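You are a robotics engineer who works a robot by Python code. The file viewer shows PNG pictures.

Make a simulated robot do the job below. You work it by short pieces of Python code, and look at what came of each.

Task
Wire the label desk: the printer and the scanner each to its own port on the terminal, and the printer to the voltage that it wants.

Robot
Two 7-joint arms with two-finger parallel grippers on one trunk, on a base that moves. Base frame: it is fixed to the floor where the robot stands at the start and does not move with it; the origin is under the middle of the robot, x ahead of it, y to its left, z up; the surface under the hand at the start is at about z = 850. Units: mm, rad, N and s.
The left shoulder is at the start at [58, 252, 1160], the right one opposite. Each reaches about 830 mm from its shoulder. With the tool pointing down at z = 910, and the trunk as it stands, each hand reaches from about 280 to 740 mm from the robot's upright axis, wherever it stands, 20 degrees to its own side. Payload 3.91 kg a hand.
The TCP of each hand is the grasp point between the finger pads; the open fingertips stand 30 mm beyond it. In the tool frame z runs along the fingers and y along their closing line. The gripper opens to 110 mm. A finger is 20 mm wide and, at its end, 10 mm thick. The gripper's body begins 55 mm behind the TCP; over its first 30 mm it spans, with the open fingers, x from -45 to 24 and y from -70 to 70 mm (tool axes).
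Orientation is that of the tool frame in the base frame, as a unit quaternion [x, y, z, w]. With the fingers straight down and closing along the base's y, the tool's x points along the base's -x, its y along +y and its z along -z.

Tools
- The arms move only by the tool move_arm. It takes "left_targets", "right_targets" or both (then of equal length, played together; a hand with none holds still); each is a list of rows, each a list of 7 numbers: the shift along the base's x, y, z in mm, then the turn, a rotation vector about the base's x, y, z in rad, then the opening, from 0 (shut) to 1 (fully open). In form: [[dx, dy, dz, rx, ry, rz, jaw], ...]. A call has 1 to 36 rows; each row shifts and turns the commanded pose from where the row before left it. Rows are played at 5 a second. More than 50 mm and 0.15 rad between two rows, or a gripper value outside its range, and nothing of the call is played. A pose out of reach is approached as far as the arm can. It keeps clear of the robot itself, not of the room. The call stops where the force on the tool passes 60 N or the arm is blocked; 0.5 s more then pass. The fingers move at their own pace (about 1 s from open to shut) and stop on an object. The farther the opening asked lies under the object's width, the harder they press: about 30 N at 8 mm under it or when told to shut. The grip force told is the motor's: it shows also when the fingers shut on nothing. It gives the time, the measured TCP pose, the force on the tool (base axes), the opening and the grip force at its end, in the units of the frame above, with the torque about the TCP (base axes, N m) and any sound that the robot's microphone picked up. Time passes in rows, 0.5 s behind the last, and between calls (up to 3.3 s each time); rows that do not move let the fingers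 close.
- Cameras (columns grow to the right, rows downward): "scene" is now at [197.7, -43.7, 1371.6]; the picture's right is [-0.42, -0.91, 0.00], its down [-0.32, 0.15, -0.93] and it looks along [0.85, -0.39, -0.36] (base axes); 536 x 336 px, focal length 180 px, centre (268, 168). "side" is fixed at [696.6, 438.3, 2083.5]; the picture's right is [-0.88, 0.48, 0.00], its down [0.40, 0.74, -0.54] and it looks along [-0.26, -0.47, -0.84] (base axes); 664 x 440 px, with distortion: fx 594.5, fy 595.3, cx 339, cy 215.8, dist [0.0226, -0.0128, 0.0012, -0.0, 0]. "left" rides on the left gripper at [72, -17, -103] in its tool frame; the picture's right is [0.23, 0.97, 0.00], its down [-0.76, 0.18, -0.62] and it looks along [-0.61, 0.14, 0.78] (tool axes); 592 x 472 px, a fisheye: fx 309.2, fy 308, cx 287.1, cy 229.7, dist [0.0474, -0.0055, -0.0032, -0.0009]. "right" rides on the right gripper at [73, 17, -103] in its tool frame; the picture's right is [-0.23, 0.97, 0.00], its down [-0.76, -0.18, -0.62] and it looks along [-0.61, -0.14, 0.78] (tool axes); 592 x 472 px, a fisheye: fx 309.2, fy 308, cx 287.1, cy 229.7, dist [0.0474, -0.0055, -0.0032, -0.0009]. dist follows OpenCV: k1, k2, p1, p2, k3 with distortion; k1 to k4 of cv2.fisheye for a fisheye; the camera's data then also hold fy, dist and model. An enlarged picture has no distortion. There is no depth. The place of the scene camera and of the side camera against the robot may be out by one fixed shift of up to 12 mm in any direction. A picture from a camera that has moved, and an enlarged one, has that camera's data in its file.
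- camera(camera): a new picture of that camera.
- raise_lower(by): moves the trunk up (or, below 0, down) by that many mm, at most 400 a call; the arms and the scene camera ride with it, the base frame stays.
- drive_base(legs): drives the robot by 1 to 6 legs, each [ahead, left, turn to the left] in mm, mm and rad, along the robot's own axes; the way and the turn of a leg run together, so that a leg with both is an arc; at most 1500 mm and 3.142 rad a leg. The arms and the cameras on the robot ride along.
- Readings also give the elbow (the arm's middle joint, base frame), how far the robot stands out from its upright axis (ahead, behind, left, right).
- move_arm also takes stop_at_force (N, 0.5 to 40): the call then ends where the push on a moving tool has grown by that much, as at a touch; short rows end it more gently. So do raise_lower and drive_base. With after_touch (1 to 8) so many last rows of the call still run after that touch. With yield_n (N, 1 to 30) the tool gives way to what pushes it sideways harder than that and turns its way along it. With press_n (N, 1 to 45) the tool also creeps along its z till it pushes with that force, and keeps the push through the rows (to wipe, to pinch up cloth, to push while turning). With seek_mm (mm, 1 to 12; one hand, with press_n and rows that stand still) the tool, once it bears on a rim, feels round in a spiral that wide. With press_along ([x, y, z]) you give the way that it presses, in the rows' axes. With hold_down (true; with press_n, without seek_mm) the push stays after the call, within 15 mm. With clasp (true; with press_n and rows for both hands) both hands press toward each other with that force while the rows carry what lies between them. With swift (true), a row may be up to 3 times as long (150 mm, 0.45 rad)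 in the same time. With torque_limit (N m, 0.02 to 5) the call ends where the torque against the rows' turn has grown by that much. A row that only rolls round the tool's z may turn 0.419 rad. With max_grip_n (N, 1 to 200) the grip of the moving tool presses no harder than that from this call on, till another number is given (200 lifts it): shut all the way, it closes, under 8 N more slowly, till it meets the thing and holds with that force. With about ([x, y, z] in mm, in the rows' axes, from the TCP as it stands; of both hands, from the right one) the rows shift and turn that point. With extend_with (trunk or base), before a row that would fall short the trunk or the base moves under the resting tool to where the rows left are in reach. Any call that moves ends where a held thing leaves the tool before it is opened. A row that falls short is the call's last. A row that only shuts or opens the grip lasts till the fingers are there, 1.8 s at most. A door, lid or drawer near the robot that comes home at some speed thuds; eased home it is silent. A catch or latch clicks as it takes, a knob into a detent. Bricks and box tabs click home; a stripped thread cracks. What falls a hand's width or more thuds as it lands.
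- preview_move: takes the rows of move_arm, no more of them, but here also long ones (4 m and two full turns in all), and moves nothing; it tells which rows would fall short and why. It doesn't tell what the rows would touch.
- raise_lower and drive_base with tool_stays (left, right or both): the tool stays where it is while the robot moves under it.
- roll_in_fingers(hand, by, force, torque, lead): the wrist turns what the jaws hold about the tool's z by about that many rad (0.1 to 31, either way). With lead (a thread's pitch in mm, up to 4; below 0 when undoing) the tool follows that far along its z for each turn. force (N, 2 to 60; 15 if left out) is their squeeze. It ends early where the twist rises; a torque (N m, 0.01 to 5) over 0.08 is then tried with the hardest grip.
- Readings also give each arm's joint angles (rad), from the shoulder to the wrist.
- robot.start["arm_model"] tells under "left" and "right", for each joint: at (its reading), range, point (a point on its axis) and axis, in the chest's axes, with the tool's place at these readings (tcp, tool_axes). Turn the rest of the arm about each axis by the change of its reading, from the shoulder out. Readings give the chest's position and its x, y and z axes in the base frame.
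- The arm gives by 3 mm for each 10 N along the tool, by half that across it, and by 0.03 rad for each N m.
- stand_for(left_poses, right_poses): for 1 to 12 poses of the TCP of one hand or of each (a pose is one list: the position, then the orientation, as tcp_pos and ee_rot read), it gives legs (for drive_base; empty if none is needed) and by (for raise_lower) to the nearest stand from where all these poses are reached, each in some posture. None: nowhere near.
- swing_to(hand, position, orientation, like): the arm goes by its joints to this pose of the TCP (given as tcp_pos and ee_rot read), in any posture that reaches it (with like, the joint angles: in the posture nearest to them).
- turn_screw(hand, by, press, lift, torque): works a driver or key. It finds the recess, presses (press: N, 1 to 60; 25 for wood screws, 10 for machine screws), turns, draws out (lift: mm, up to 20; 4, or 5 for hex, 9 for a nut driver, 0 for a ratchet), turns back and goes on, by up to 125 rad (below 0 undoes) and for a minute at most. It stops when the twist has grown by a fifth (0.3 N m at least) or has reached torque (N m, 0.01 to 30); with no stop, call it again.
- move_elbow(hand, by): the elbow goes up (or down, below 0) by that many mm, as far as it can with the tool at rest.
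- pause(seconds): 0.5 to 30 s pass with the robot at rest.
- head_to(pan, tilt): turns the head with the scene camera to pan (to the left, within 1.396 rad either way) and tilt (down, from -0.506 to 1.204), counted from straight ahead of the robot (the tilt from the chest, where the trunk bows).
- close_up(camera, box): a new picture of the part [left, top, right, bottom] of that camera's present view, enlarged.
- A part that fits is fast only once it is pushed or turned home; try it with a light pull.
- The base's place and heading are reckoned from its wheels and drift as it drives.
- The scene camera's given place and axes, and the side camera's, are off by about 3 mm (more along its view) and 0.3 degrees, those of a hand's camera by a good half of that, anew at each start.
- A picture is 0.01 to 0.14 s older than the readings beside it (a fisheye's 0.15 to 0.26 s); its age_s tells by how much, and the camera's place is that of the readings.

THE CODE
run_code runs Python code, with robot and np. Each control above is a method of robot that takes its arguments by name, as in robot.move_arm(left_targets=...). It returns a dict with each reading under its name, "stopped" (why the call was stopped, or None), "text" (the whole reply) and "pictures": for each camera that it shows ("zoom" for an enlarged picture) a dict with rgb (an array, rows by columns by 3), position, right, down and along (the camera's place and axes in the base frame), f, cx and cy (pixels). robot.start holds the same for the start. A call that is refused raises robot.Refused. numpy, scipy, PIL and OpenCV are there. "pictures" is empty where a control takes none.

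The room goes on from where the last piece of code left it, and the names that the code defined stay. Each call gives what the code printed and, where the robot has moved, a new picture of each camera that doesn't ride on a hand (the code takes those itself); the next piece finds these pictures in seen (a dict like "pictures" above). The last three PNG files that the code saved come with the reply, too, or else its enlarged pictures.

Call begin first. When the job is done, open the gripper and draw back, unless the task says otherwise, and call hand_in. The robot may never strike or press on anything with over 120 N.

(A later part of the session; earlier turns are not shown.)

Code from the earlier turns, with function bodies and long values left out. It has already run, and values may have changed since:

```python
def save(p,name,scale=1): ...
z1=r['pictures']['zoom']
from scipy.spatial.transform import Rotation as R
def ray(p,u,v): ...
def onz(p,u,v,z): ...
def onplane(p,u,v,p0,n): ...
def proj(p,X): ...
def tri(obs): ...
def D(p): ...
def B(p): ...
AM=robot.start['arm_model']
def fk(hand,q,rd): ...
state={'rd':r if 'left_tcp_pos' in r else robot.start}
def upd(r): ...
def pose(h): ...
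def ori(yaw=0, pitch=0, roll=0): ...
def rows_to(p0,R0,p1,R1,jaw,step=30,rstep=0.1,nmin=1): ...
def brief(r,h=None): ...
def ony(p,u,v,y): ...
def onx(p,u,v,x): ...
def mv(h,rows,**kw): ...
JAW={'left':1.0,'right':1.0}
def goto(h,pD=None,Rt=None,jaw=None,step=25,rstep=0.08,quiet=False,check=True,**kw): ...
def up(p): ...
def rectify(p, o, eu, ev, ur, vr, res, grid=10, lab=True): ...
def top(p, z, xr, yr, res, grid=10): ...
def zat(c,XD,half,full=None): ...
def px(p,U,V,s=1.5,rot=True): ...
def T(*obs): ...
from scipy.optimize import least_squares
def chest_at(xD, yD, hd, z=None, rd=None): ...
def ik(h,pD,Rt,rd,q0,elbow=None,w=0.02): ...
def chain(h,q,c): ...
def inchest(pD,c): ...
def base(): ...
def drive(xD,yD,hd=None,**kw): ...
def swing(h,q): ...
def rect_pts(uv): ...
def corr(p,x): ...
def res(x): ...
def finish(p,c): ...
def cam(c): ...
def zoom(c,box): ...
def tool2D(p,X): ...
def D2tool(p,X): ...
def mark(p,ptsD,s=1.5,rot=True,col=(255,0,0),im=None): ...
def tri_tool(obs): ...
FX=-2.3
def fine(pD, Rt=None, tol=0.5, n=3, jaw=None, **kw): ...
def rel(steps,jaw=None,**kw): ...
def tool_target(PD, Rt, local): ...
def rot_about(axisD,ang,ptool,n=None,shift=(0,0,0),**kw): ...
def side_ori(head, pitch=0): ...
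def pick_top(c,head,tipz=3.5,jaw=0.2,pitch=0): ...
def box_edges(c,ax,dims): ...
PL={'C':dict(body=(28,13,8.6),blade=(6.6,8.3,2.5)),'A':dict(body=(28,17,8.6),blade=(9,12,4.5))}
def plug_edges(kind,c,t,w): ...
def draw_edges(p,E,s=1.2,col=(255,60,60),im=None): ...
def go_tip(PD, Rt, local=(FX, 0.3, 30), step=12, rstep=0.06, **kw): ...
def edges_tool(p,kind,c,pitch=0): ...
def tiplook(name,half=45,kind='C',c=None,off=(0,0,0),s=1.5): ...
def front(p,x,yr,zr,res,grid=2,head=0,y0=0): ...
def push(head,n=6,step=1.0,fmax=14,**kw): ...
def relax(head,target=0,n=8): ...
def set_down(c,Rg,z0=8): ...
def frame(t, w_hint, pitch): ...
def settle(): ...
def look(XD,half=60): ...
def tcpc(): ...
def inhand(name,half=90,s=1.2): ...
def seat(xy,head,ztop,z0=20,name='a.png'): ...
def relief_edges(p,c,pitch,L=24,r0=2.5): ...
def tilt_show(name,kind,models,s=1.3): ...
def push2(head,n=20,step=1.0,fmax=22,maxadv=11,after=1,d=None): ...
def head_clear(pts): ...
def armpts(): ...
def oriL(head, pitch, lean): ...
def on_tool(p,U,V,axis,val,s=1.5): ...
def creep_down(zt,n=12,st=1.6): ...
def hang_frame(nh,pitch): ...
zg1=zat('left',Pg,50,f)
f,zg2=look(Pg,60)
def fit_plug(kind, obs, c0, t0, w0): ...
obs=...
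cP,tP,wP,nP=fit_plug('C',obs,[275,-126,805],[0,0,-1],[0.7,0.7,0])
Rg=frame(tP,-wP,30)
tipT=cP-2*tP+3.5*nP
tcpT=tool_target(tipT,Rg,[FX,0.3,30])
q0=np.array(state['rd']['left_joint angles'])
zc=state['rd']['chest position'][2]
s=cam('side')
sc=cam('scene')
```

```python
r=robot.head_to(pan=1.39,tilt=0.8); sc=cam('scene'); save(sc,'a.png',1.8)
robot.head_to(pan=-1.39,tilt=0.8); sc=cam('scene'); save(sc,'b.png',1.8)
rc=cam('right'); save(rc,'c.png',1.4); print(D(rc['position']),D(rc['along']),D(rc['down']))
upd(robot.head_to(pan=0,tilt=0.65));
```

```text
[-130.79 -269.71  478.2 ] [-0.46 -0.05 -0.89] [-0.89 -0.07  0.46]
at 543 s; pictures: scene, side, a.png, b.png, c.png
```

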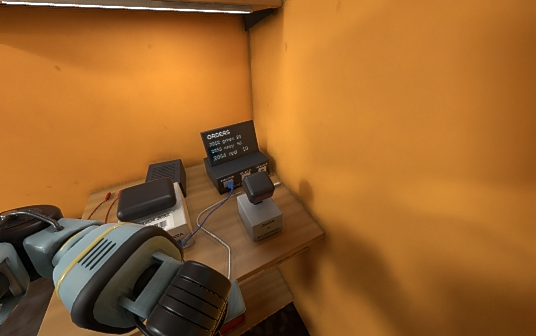

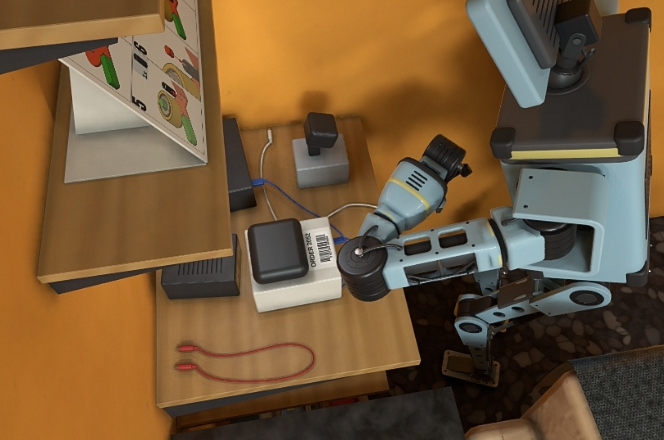

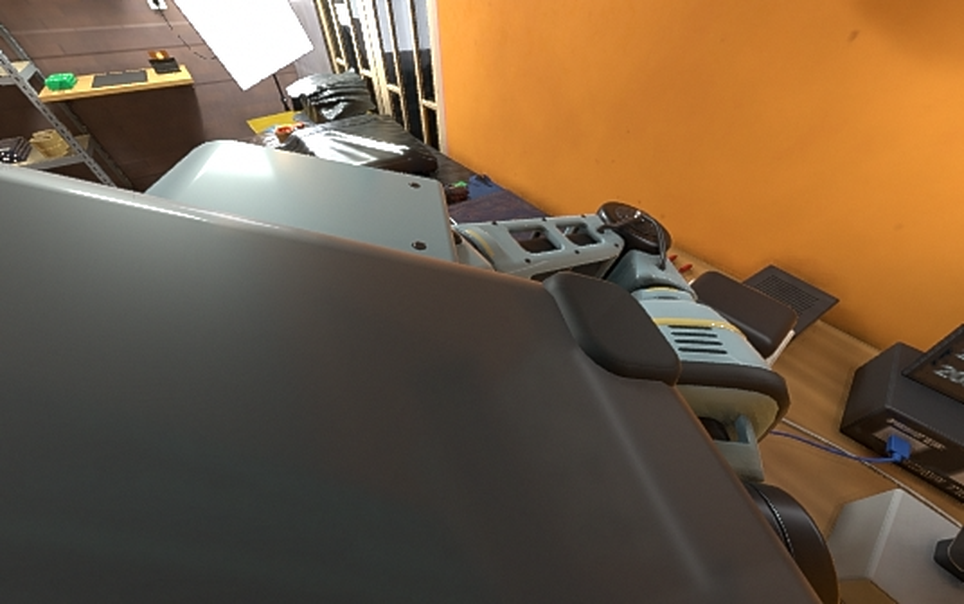

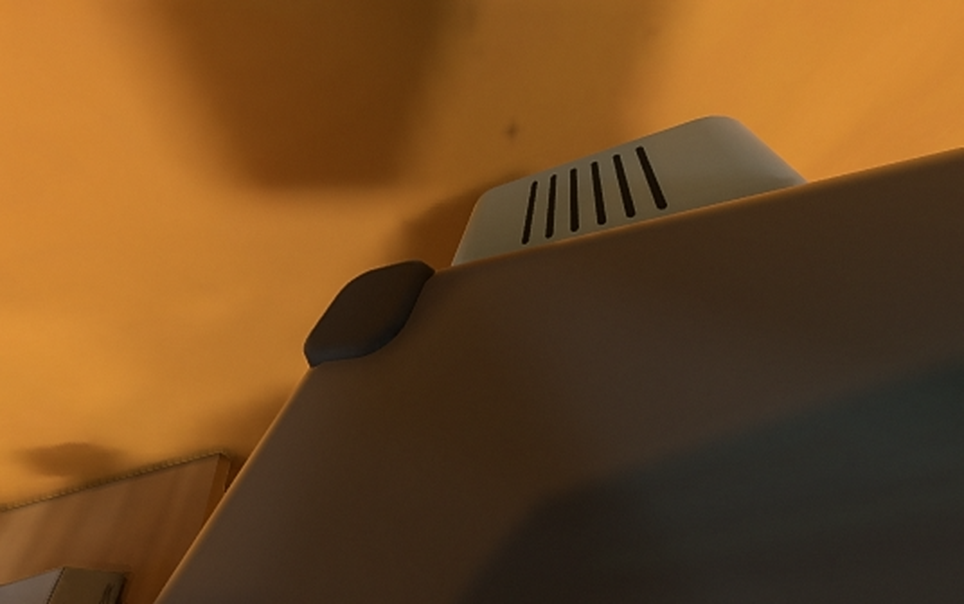

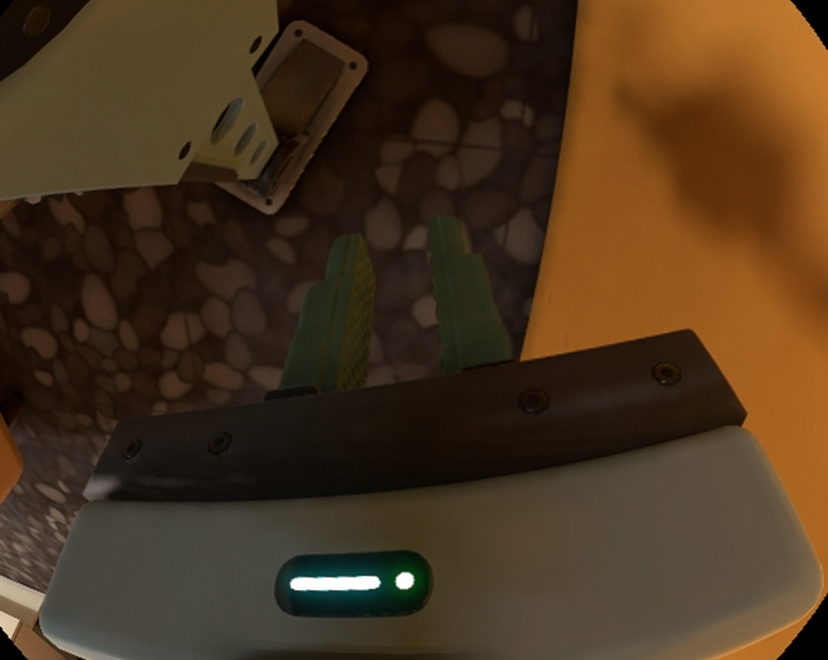

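```python
r=drive(-265,-50,-10)
print(armpts().round())
Rg=frame(tP,-wP,30)
pre=tipT-90*D(Rg.apply([0,0,1]))
p,Rc=pose('left'); print('rot needed',np.degrees((Rg*Rc.inv()).magnitude()), 'tip now',D(p+Rc.apply([FX,0.3,30])),'pre',pre)
rows=rows_to(p,Rc,B(tool_target(pre,Rg,[FX,0.3,30])),Rg,0.32,25,0.08); print(len(rows))
print(robot.preview_move(left_targets=rows)['text'])
```

```text
base [-267.7  -53.2  -10.3] stands [420.0, 280.0, 454.0, 334.0]
left tcpD [ 45.89  -0.04 909.1 ] F_D [ 0.93 -1.79  0.4 ] gap 32.8 gf 0.0 elbowD [ 150.37  269.01 1083.8 ] q [1.696, 0.517, -1.618, 2.45, -1.993, 1.763, -0.771]
right tcpD [-288.01 -287.17  363.2 ] F_D [-0.35  0.72 -0.7 ] gap 21.5 gf 0.2 elbowD [-362.52 -297.99  852.6 ] q [-0.012, 0.04, -0.12, 0.651, -2.26, 0.066, -1.524]
  | stops so far: 1
[[-177.  117. 1171.]
 [-165.  186. 1171.]
 [ -74.  220. 1147.]
 [ 147.  270. 1085.]
 [ 121.  171. 1083.]
 [  14.   -8. 1097.]
 [  23.   -6. 1043.]]
rot needed 129.71088156493494 tip now [ 52.91   2.15 879.92] pre [226.78 -62.91 792.8 ]
29
every row is in reach
at 545 s; pictures: scene, side
```

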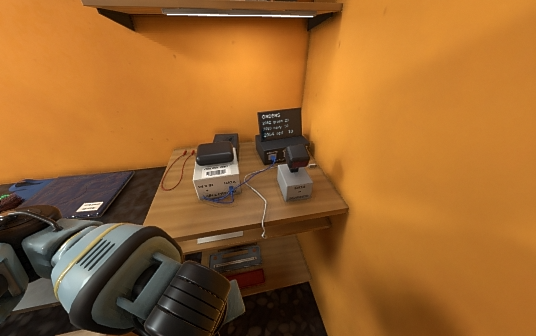

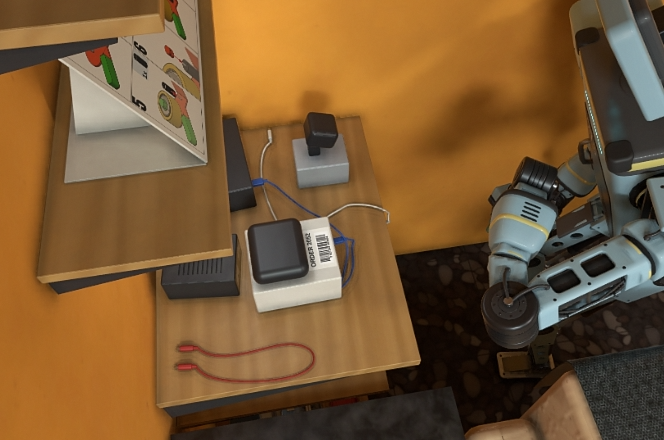

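```python
JAW['left']=0.32
zT=D(Rg.apply([0,0,1]))
pre=tipT-120*zT+[-10,0,20]
r=go_tip(pre,Rg,step=15,rstep=0.07); brief(r,'left'); print(armpts().round())
f,z1=look(cP,70); save(up(f),'a.png',1.3); draw_edges(z1,plug_edges('C',cP,tP,wP)).save('b.png')
```

```text
left tcpD [170.9   -8.61 829.2 ] F_D [-0.44 -0.26  0.1 ] gap 34.9 gf 0.0 elbowD [-71.7 414.1 946.3] q [0.555, 0.869, -0.895, 1.995, -2.452, -0.024, -0.337]
STOPPED stopped in row 31 (left hand): the arm was blocked (forearm on something outside); the commanded pose is now the measured one
  | left joints allow a turn about the tool's z of: [2.967, -4.014]
  | the left forearm leant on something, up to 19 N
  | stops so far: 2
  | stopped in row 31 (left hand): the arm was blocked (forearm on something outside); the commanded pose is now the measured one
Traceback (most recent call last):
  File "code105", line 4, in <module>
    r=go_tip(pre,Rg,step=15,rstep=0.07); brief(r,'left'); print(armpts().round())
  File "code48", line 14, in go_tip
    if r['stopped']: brief(r,'left'); raise RuntimeError('stopped')
                                      ^^^^^^^^^^^^^^^^^^^^^^^^^^^^^
RuntimeError: stopped
at 551 s; pictures: scene, side
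```

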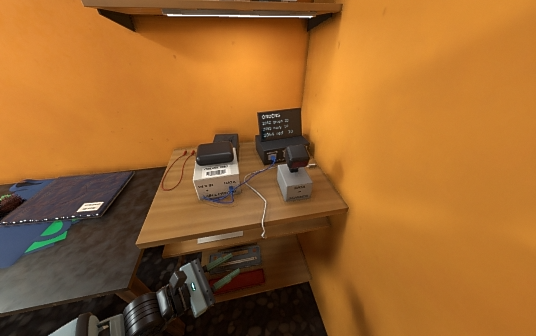

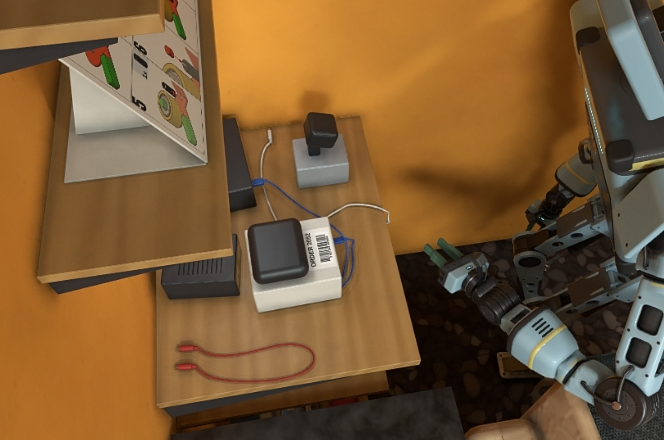

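```python
print(armpts().round())
r=upd(robot.move_elbow(hand='left',by=60)); brief(r,'left'); print(armpts().round())
s=cam('side'); save(s,'a.png',1.6)
robot.head_to(pan=1.2,tilt=0.75); sc=cam('scene'); save(sc,'b.png',1.8); print(D(sc['position']),D(sc['along']))
upd(robot.head_to(pan=0,tilt=0.65));
```

```text
[[-178.  118. 1171.]
 [-165.  187. 1171.]
 [-142.  260. 1108.]
 [ -70.  412.  944.]
 [ -11.  339.  902.]
 [  84.  158.  862.]
 [ 109.  110.  853.]]
left tcpD [170.65  -8.8  828.7 ] F_D [0.69 0.45 0.7 ] gap 34.9 gf 0.0 elbowD [  0.17 422.75 999.2 ] q [1.011, 0.981, -1.48, 1.995, -1.529, -0.333, -1.082]
  | the left forearm leant on something, up to 18 N
  | stops so far: 2
[[-177.  118. 1172.]
 [-165.  187. 1172.]
 [-119.  263. 1126.]
 [   1.  421. 1000.]
 [  40.  345.  942.]
 [  84.  157.  862.]
 [ 109.  109.  853.]]
[-120.78    8.85 1344.8 ] [ 0.38  0.62 -0.68]
at 557 s; pictures: scene, side, a.png, b.png
```

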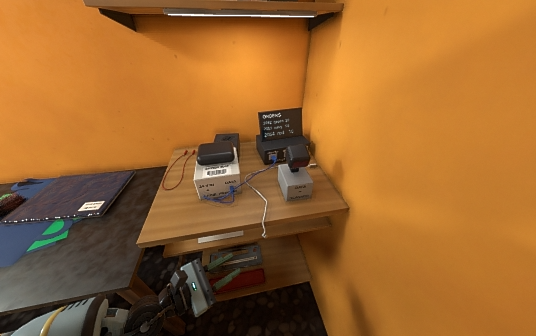

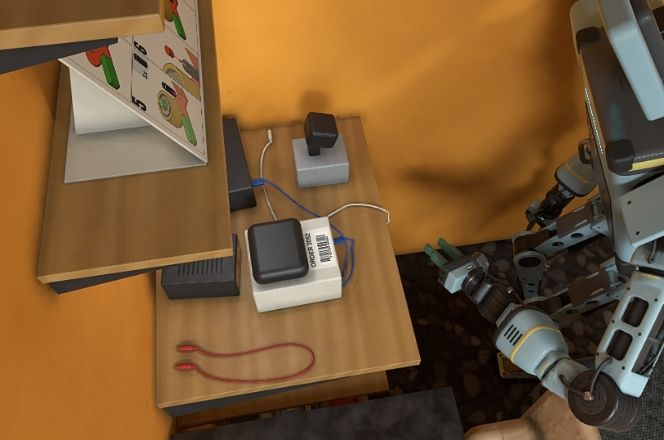

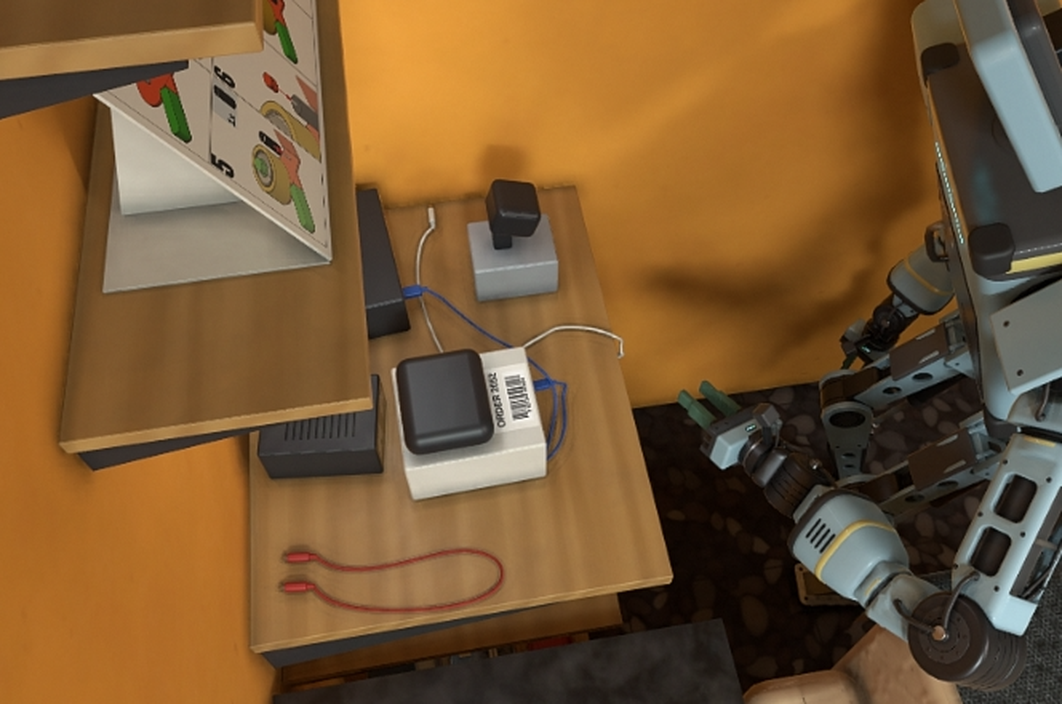

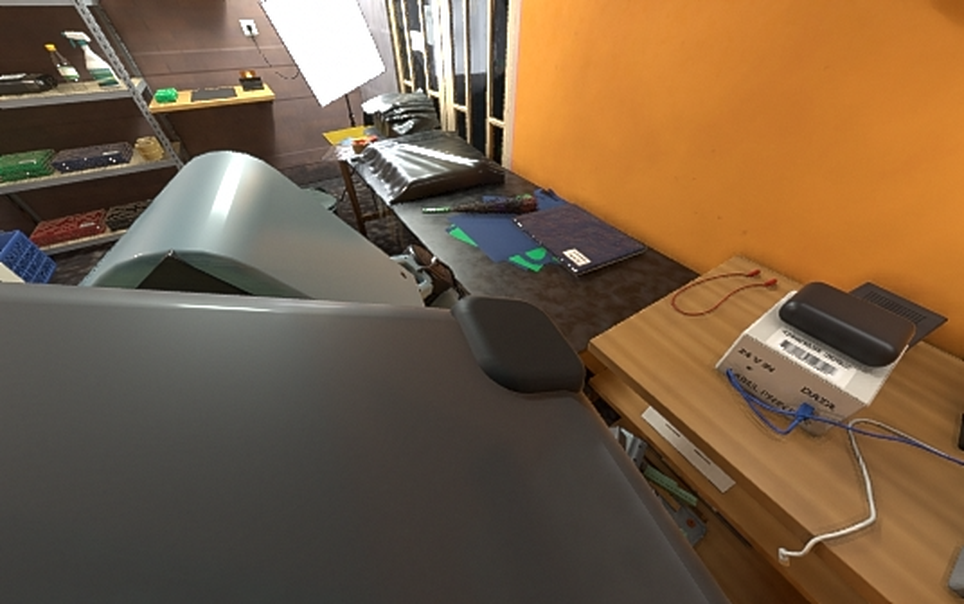

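```python
r=settle(); brief(r,'left')
for zz_ in (780,840,880): print(zz_,[np.round(onz(s,U/1.6,V/1.6,zz_)) if False else None for U,V in []])
def seat_clear(pts):
    lo=np.array([-700,305,0]);hi=np.array([130,900,860]); best=1e9
    for a,b in [(pts[2],pts[3]),(pts[3],pts[4]),(pts[4],pts[5]),(pts[5],pts[6])]:
        for s_ in np.linspace(0,1,12):
            p=a+(b-a)*s_; best=min(best,np.linalg.norm(p-np.clip(p,lo,hi)))
    return round(best)
print('at contact',seat_clear(np.array([[-178,118,1171],[-165,187,1171],[-142,260,1108],[-70,412,944],[-11,339,902],[84,158,862],[109,110,853.]])),'now',seat_clear(armpts()))
def sim_path(PD,Rt,n=10,rd=None,local=(FX,0.3,30)):
    rd0=state['rd']; q=np.array(rd0['left_joint angles']); p,Rc=pose('left'); P0=D(p+Rc.apply(local)); rv=(Rt*Rc.inv()).as_rotvec()
    for i in range(1,n+1):
        Ri=R.from_rotvec(rv*i/n)*Rc; Pi=P0+(np.array(PD)-P0)*i/n
        q,e,pts=ik('left',tool_target(Pi,Ri,local),Ri,rd or rd0,q)
        print(i,round(e,1),np.round(q,2),'elbow',pts[3].round(),'seat',seat_clear(pts))
sim_path(tipT,Rg,6)
```

```text
left tcpD [169.61  -8.84 828.6 ] F_D [-0.13  1.01  0.8 ] gap 34.9 gf 0.1 elbowD [  0.17 422.75 999.2 ] q [1.009, 0.981, -1.477, 1.995, -1.531, -0.33, -1.08]
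  | stops so far: 2
780 []
840 []
880 []
at contact 35 now 60
1 0.0 [ 1.01  0.91 -1.47  1.92 -1.53 -0.35 -1.05] elbow [ 10. 403. 986.] seat 55
2 0.0 [ 1.02  0.84 -1.46  1.85 -1.55 -0.36 -1.01] elbow [ 17. 384. 973.] seat 51
3 0.0 [ 1.03  0.76 -1.46  1.77 -1.57 -0.38 -0.96] elbow [ 25. 365. 962.] seat 48
4 0.0 [ 1.04  0.69 -1.46  1.69 -1.6  -0.41 -0.9 ] elbow [ 33. 344. 952.] seat 50
5 0.0 [ 1.06  0.62 -1.46  1.59 -1.63 -0.43 -0.83] elbow [ 40. 322. 944.] seat 56
6 0.0 [ 1.07  0.55 -1.47  1.5  -1.66 -0.46 -0.76] elbow [ 47. 298. 938.] seat 65
at 557 s; pictures: scene, side
```

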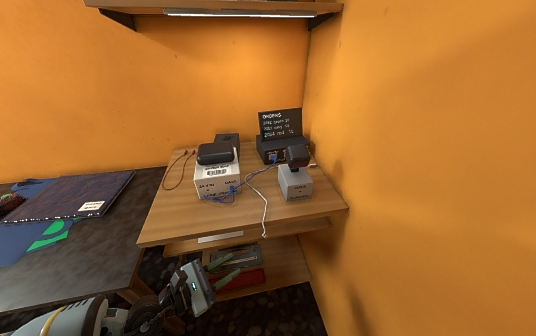

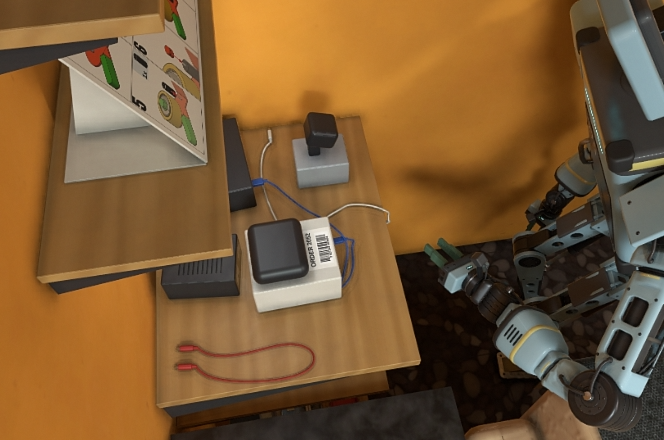

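```python
r=upd(robot.move_elbow(hand='left',by=60)); brief(r,'left'); print(armpts().round(),seat_clear(armpts()))
pre=tipT-75*zT+[-5,0,12]
sim_path(pre,Rg,3)
```

```text
left tcpD [169.6   -8.52 828.5 ] F_D [ 0.44 -0.06 -1.  ] gap 34.9 gf 0.1 elbowD [  72.8   392.76 1057.9 ] q [1.522, 0.911, -2.122, 1.995, -1.405, -0.658, -1.009]
  | stops so far: 2
[[-177.  118. 1171.]
 [-165.  187. 1171.]
 [ -97.  255. 1144.]
 [  71.  396. 1059.]
 [  90.  327.  984.]
 [  83.  158.  861.]
 [ 108.  110.  852.]] 87
1 0.0 [ 1.48  0.84 -2.09  1.92 -1.4  -0.72 -0.95] elbow [  78.  378. 1043.] seat 85
2 0.0 [ 1.44  0.78 -2.05  1.84 -1.4  -0.78 -0.88] elbow [  83.  360. 1027.] seat 83
3 0.0 [ 1.4   0.71 -2.02  1.75 -1.4  -0.83 -0.82] elbow [  86.  341. 1012.] seat 81
at 559 s; pictures: scene, side
```

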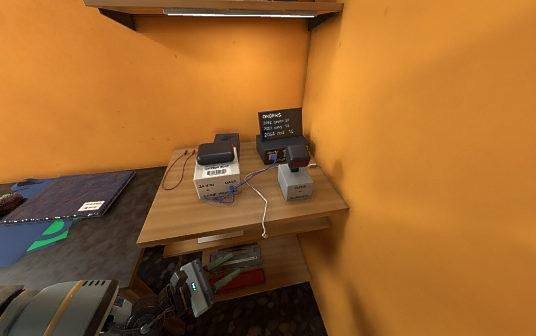

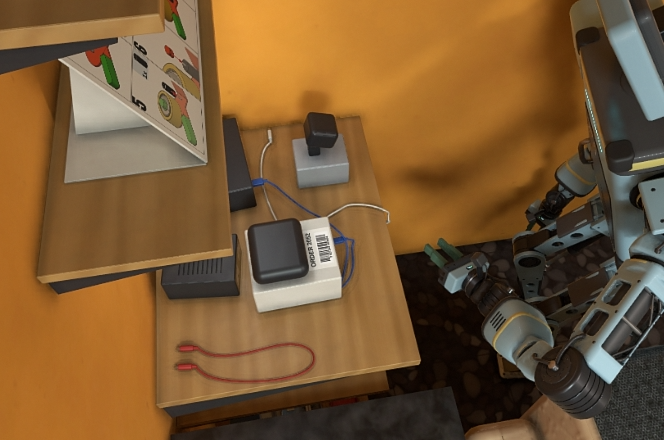

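```python
def safe_go(PD,Rt,parts=3,minseat=62,**kw):
    p,Rc=pose('left'); P0=D(p+Rc.apply([FX,0.3,30])); rv=(Rt*Rc.inv()).as_rotvec()
    for i in range(1,parts+1):
        r=go_tip(P0+(np.array(PD)-P0)*i/parts,R.from_rotvec(rv*i/parts)*Rc,**kw)
        pts=armpts(); sc_=seat_clear(pts)
        ex=[l for l in r['text'].split('\n') if 'leant' in l or 'heard' in l]
        print(' part',i,'elbow',pts[3].round(),'seat',sc_,'head',head_clear(pts),ex)
        if sc_<minseat and i<parts: raise RuntimeError('near seat')
    return r
pre0=tipT-90*zT+[-25,-15,25]
safe_go(pre0,Rg,2); f,z0_=look(cP,55); draw_edges(z0_,plug_edges('C',cP,tP,wP)).save('a.png')
pre=tipT-50*zT
safe_go(pre,Rg,2); f,z1=look(cP,55); save(up(f),'c.png',1.3); draw_edges(z1,plug_edges('C',cP,tP,wP)).save('b.png'); brief(state['rd'],'left')
```

```text
part 1 elbow [  76.  375. 1036.] seat 85 head 494 []
 part 2 elbow [  82.  348. 1014.] seat 83 head 481 []
 part 1 elbow [  88.  333. 1008.] seat 86 head 463 []
 part 2 elbow [  93.  318. 1004.] seat 87 head 449 []
left tcpD [233.58 -70.33 794.9 ] F_D [ 0.31  0.32 -0.3 ] gap 34.9 gf 0.0 elbowD [  93.03  316.08 1002.6 ] q [1.393, 0.635, -1.997, 1.641, -1.405, -0.808, -0.763]
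  | stops so far: 2
at 564 s; pictures: scene, side, a.png, c.png, b.png
```

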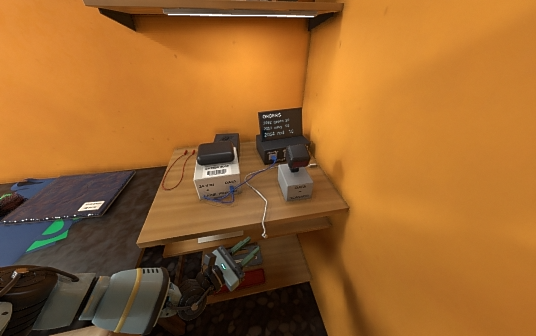

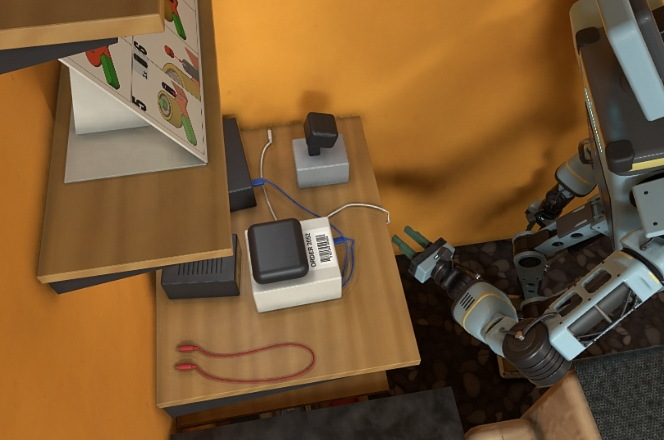

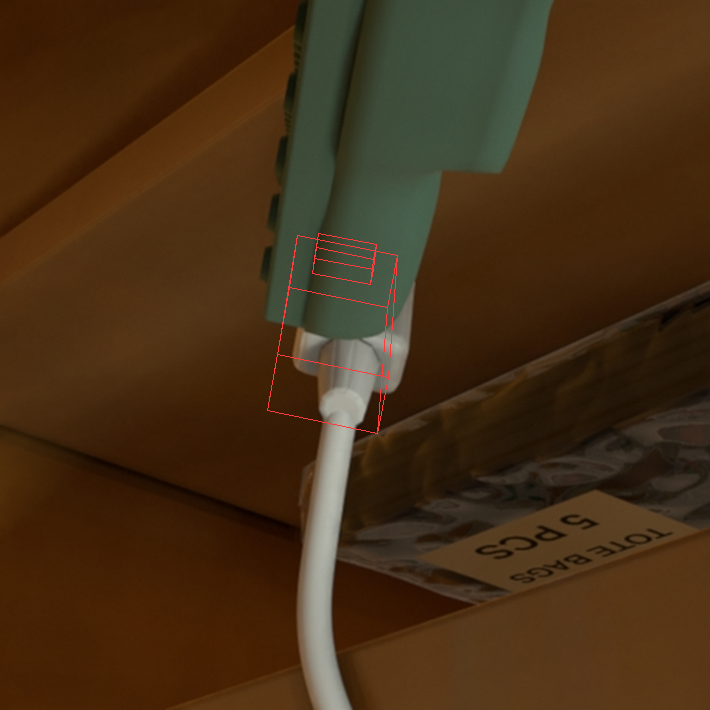

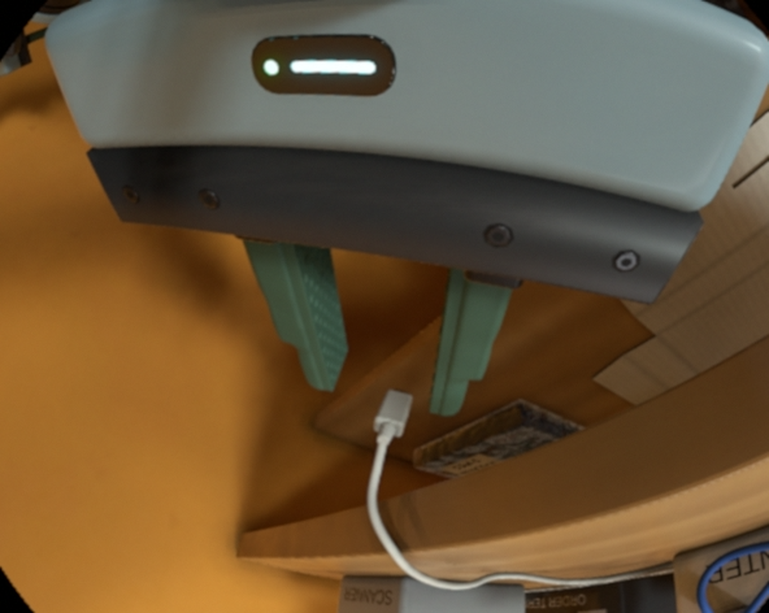

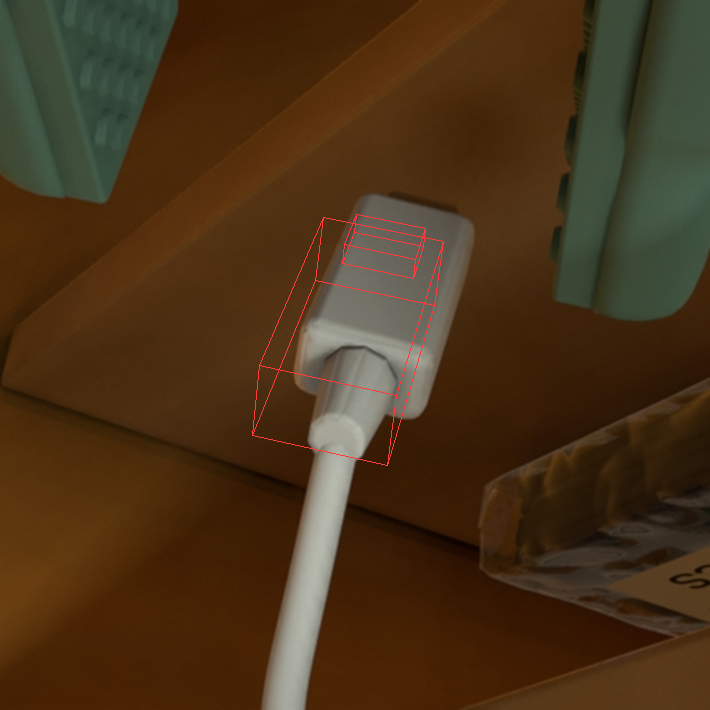

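```python
obs=[(z1,310,322,(-1,-1,-1)),(z1,431,346,(-1,1,-1)),(z1,360,197,(1,-1,-1)),(z1,472,218,(1,1,-1)),(z1,297,383,(-1,-1,1)),(z1,418,415,(-1,1,1)),(z1,338,435,'relief'),
     (z0_,343,405,'relief'),(z0_,297,366,(-1,-1,1)),(z0_,398,388,(-1,1,1))]
cP2,tP2,wP2,nP2=fit_plug('C',obs,cP,tP,wP)
Rg=frame(tP2,-wP2,30); zT=D(Rg.apply([0,0,1])); tipT=cP2-2*tP2+3.5*nP2; print(zT,tipT)
safe_go(tipT-25*zT,Rg,1); f,z2=look(cP2,55); draw_edges(z2,plug_edges('C',cP2,tP2,wP2)).save('b.png'); draw_edges(z1,plug_edges('C',cP2,tP2,wP2)).save('a.png');save(up(f),'c.png',1.3); print(D2tool(f,cP2))
```

```text
rms 0.39 c [ 281.08 -134.73  781.12] t [ 0.39 -0.34 -0.86] w [0.82 0.56 0.15] n [ 0.42 -0.76  0.49]
[ 0.56 -0.83  0.  ] [ 281.77 -136.71  784.56]
 part 1 elbow [ 97. 292. 992.] seat 95 head 431 []
[-7.16  0.63 53.67]
at 565 s; pictures: scene, side, b.png, a.png, c.png
```

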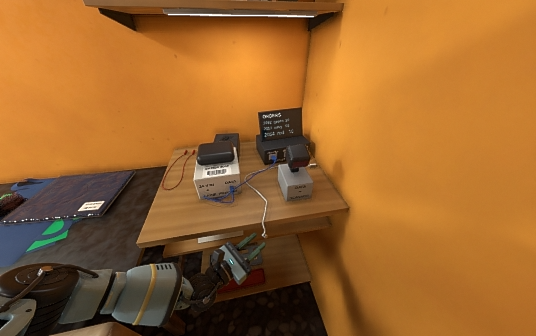

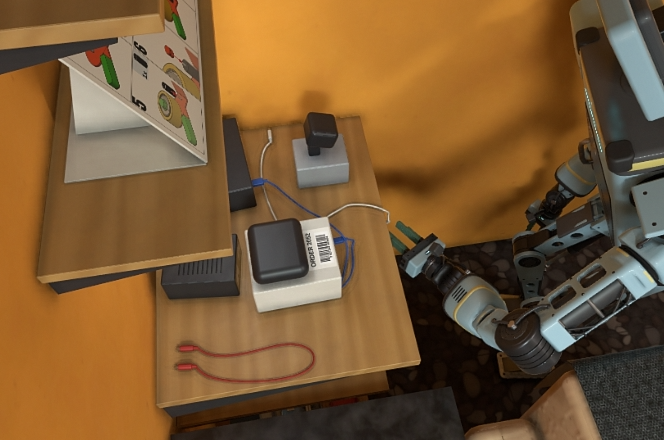

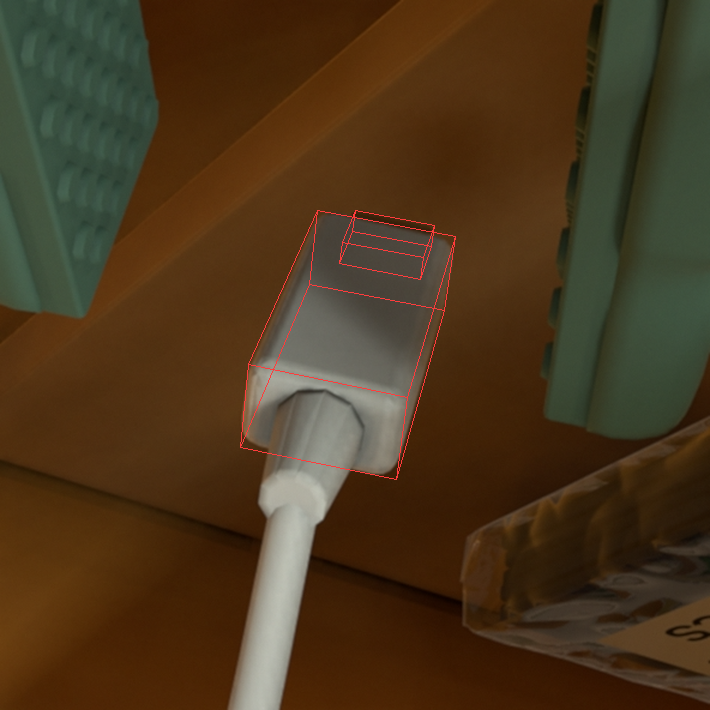

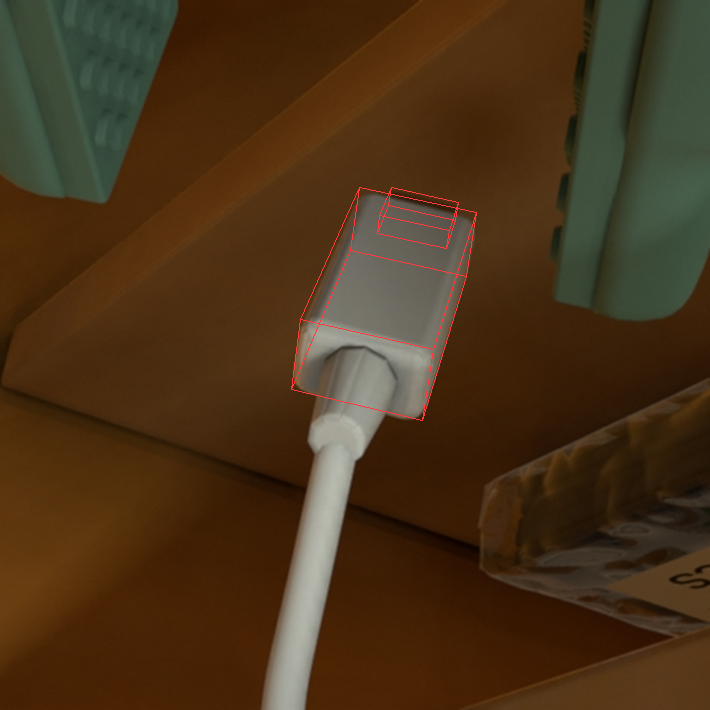

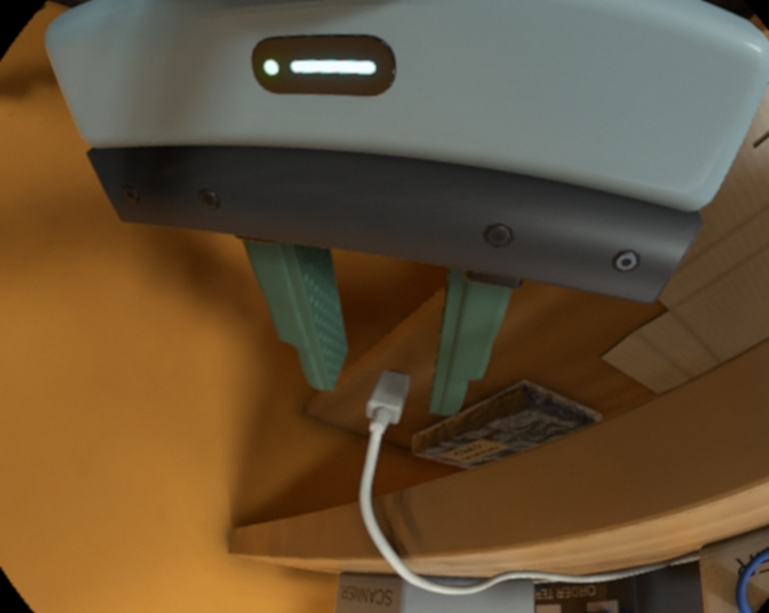

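```python
tcpT=tool_target(tipT,Rg,[FX,0.3,30])
p=fine(tcpT-8*zT,Rg,tol=0.6,n=2,stop_at_force=3)
p=fine(tcpT,Rg,tol=0.6,n=2,stop_at_force=3); print(p,tcpT); brief(state['rd'],'left')
f,z3=look(cP2,55); draw_edges(z3,plug_edges('C',cP2,tP2,wP2)).save('a.png'); save(up(f),'c.png',1.3); print(D2tool(f,cP2))
```

```text
[ 266.33 -111.57  786.9 ] [ 264.84 -111.94  786.85]
left tcpD [ 266.26 -110.83  786.7 ] F_D [-0.28 -0.1  -0.1 ] gap 34.9 gf 0.0 elbowD [102.15 268.78 990.6 ] q [1.393, 0.48, -1.979, 1.426, -1.45, -0.803, -0.66]
  | stops so far: 2
[-5.67  1.54 27.37]
at 572 s; pictures: scene, side, a.png, c.png
```

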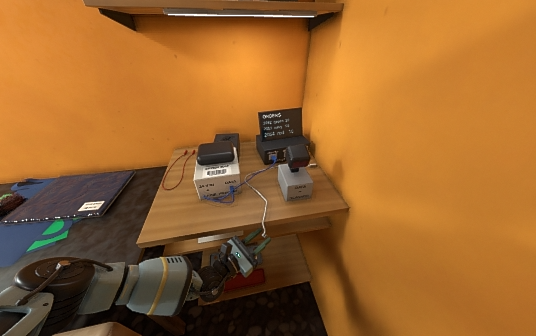

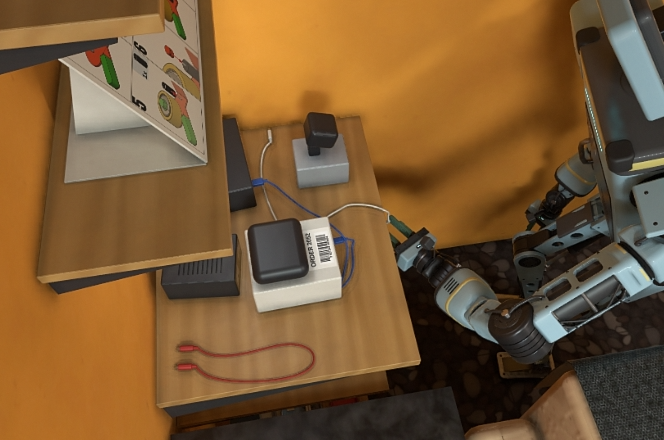

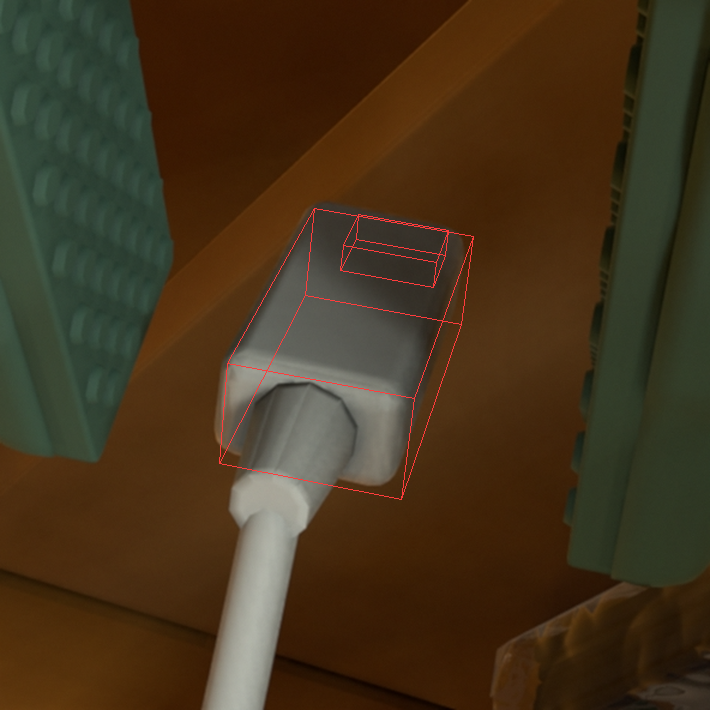

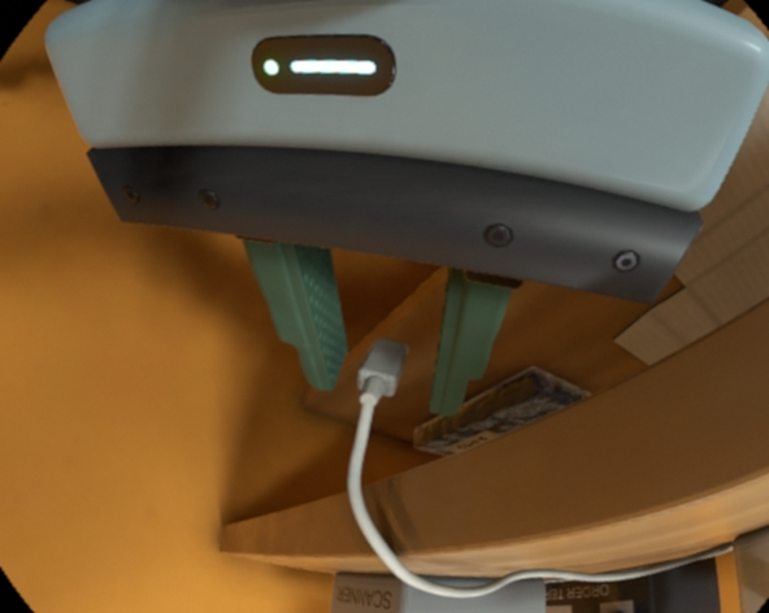

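```python
rel([list(-wP2*0.9+zT*0.4)]*2+[[0,0,0]])
r=rel([[0,0,0]],jaw=0.18); r=rel([[0,0,0]],jaw=0.0); r=rel([[0,0,0]]*2); brief(r,'left')
f,z=inhand('a.png',60); save(up(f),'b.png',1.3)
```

```text
left tcpD [ 264.91 -113.09  786.9 ] F_D [-0.    0.32  0.6 ] gap 12.9 gf 30.4 elbowD [102.15 268.78 990.6 ] q [1.391, 0.48, -1.976, 1.428, -1.447, -0.803, -0.667]
  | left joints allow a turn about the tool's z of: [2.443, -3.665]
  | stops so far: 2
at 575 s; pictures: scene, side, a.png, b.png
```

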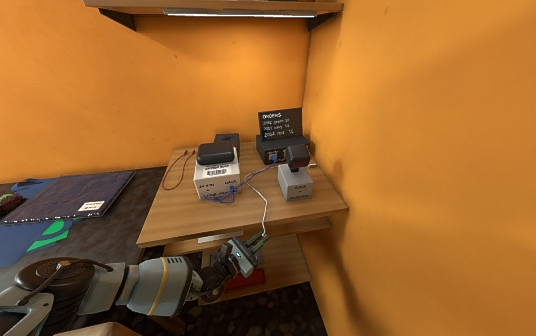

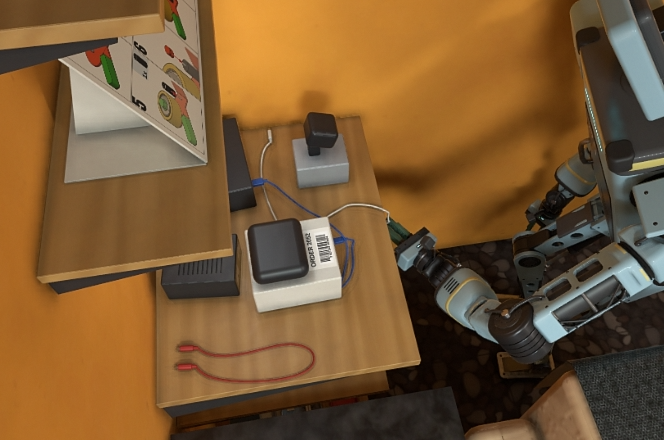

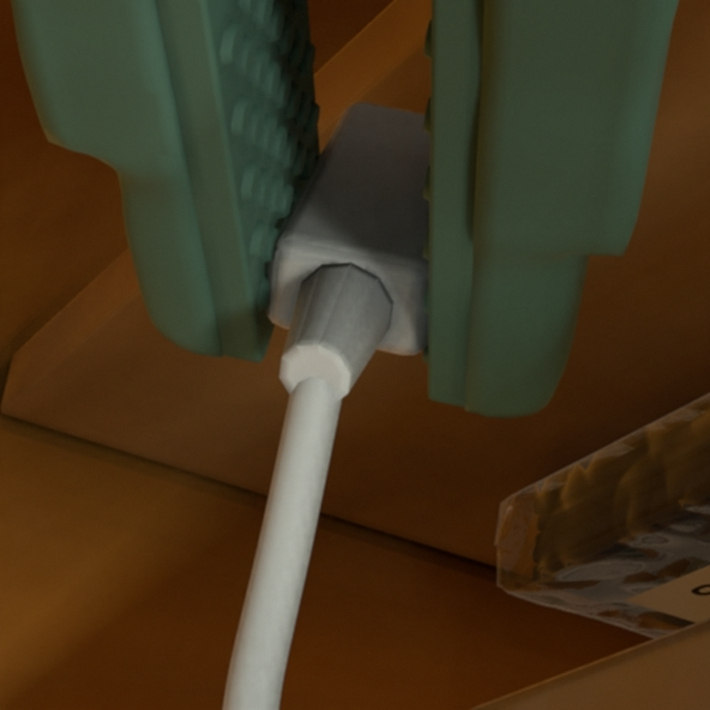

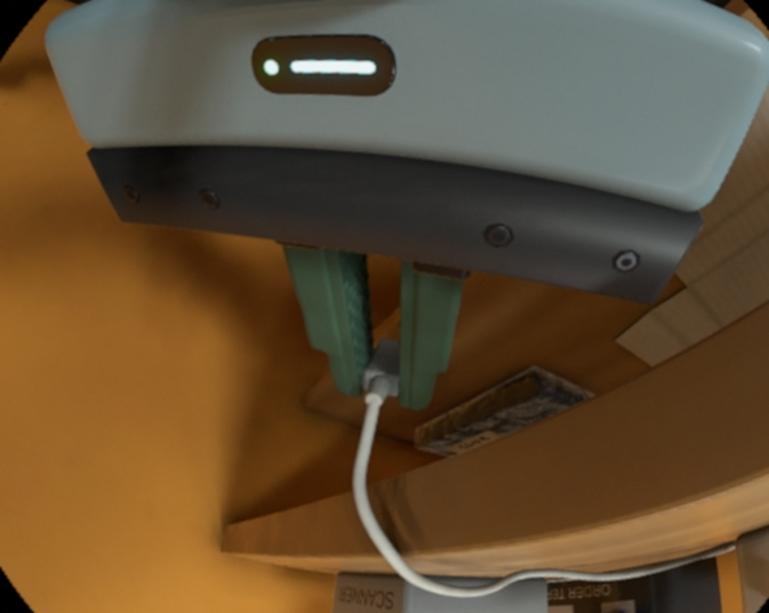

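```python
zh=z
print(PL)
def fit_inhand(kind,zv,obs,c0,p0,s=1.2,yfix=0.3):
    d=np.array(PL[kind]['body'])/2-0.55
    def model(x,k):
        a=np.radians(x[3]); t=np.array([-np.cos(a),0,np.sin(a)]); w=np.array([0,-1.,0]); n=np.cross(t,w)
        l=np.array([-24.,0,0]) if isinstance(k,str) else d*np.array(k)
        return x[:3]+l[0]*t+l[1]*w+l[2]*n
    def res(x):
        out=[]
        for U,V,k in obs:
            X=B(tool2D(zv,model(x,k))); o,dd=ray(*px(zv,U,V,s)); v=X-o; out.append(v-dd*(v@dd))
        return np.r_[np.concatenate(out),0.5*(x[1]-yfix)]
    s_=least_squares(res,np.r_[c0,p0]); print('rms',np.sqrt(np.mean(s_.fun**2)*3).round(2),s_.x); return s_.x
xh=fit_inhand('C',zh,[(281,249,(-1,-1,-1)),(272,318,(-1,-1,1)),(420,352,(-1,1,1)),(356,104,(1,-1,-1)),(315,372,'relief')],[-5.7,0.3,27],30)
draw_edges(zh,edges_tool(zh,'C',xh[:3],xh[3])+relief_edges(zh,xh[:3],xh[3])).save('a.png')
sim_path([245,-137,800],Rg,1)
sim_path([245,-150,900],Rg,2)
sim_path([270,-200,930],ori(0,30),8)
```

```text
{'C': {'body': (28, 14, 8.6), 'blade': (6.6, 8.3, 2.5)}, 'A': {'body': (28, 18, 8.8), 'blade': (9, 12, 4.5)}}
rms 0.32 [-7.71  0.53 28.71 27.27]
1 0.0 [ 1.38  0.53 -1.97  1.6  -1.35 -0.83 -0.84] elbow [ 99. 287. 992.] seat 106
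1 0.0 [ 1.47  0.56 -1.96  1.68 -1.25 -0.78 -0.9 ] elbow [ 112.  292. 1018.] seat 128
2 0.0 [ 1.57  0.61 -1.96  1.9  -1.04 -0.8  -1.09] elbow [ 122.  305. 1047.] seat 156
1 0.0 [ 1.56  0.52 -2.05  1.55 -1.33 -0.59 -0.94] elbow [ 126.  279. 1036.] seat 145
2 0.0 [ 1.81  0.48 -2.22  1.65 -1.07 -0.46 -1.22] elbow [ 153.  263. 1101.] seat 210
3 0.0 [ 2.1   0.31 -2.46  1.71 -0.82 -0.4  -1.39] elbow [ 168.  212. 1187.] seat 292
4 0.0 [ 2.26  0.2  -2.51  1.73 -0.32 -0.24 -1.93] elbow [ 162.  176. 1240.] seat 353
5 5.5 [ 2.37  0.08 -2.51  1.73  0.63 -0.22 -2.94] elbow [ 148.  139. 1278.] seat 372
6 44.6 [ 2.46 -0.02 -2.51  1.81  0.57 -0.4  -2.94] elbow [ 132.  108. 1304.] seat 382
7 85.3 [ 2.58 -0.17 -2.51  1.9   0.62 -0.55 -2.94] elbow [  99.   64. 1335.] seat 396
8 122.3 [ 2.77 -0.34 -2.51  2.    0.68 -0.6  -2.94] elbow [  42.   19. 1373.] seat 412
at 575 s; pictures: a.png
```

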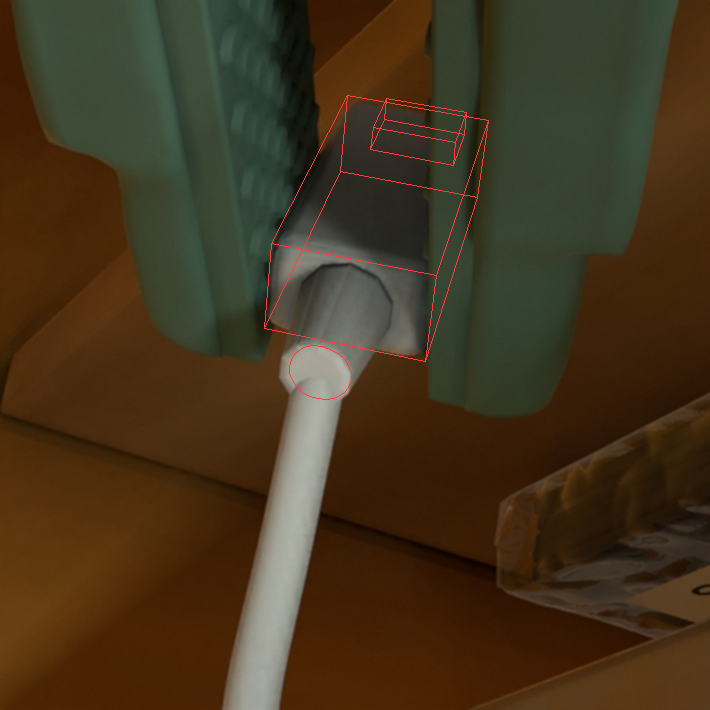

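```python
safe_go([243,-133,795],Rg,1,step=8)
safe_go([240,-140,900],Rg,2,step=10)
p,Rc=pose('left'); Rt=ori(0,27)
rows=rows_to(p,Rc,B(tool_target([270,-190,930],Rt,[FX,0.3,30])),Rt,0,25,0.08); print(len(rows),robot.preview_move(left_targets=rows)['text'])
brief(state['rd'],'left'); f=cam('left'); save(up(f),'a.png',1.3)
```

```text
part 1 elbow [ 98. 289. 991.] seat 102 head 429 []
 part 1 elbow [ 104.  308. 1012.] seat 117 head 408 []
 part 2 elbow [ 113.  318. 1041.] seat 146 head 389 []
32 left hand would fall short: row 22, 23, 24, 25, 26, 27, 28, 29, 30, 31, 32 (row 22: joint 3, 7 at its end (1 is at the shoulder); short by 3.0 mm and 0.07 rad; another posture of the arm reaches the last pose; with extend_with the robot looks for a place from which the rows are in reach)
left tcpD [ 224.52 -116.13  902.4 ] F_D [-0.22 -0.29 -0.2 ] gap 12.9 gf 29.4 elbowD [ 111.81  316.48 1038.5 ] q [1.531, 0.649, -1.915, 1.923, -1.054, -0.768, -1.122]
  | left joints allow a turn about the tool's z of: [2.269, -6.283]
  | stops so far: 2
at 580 s; pictures: scene, side, a.png
```

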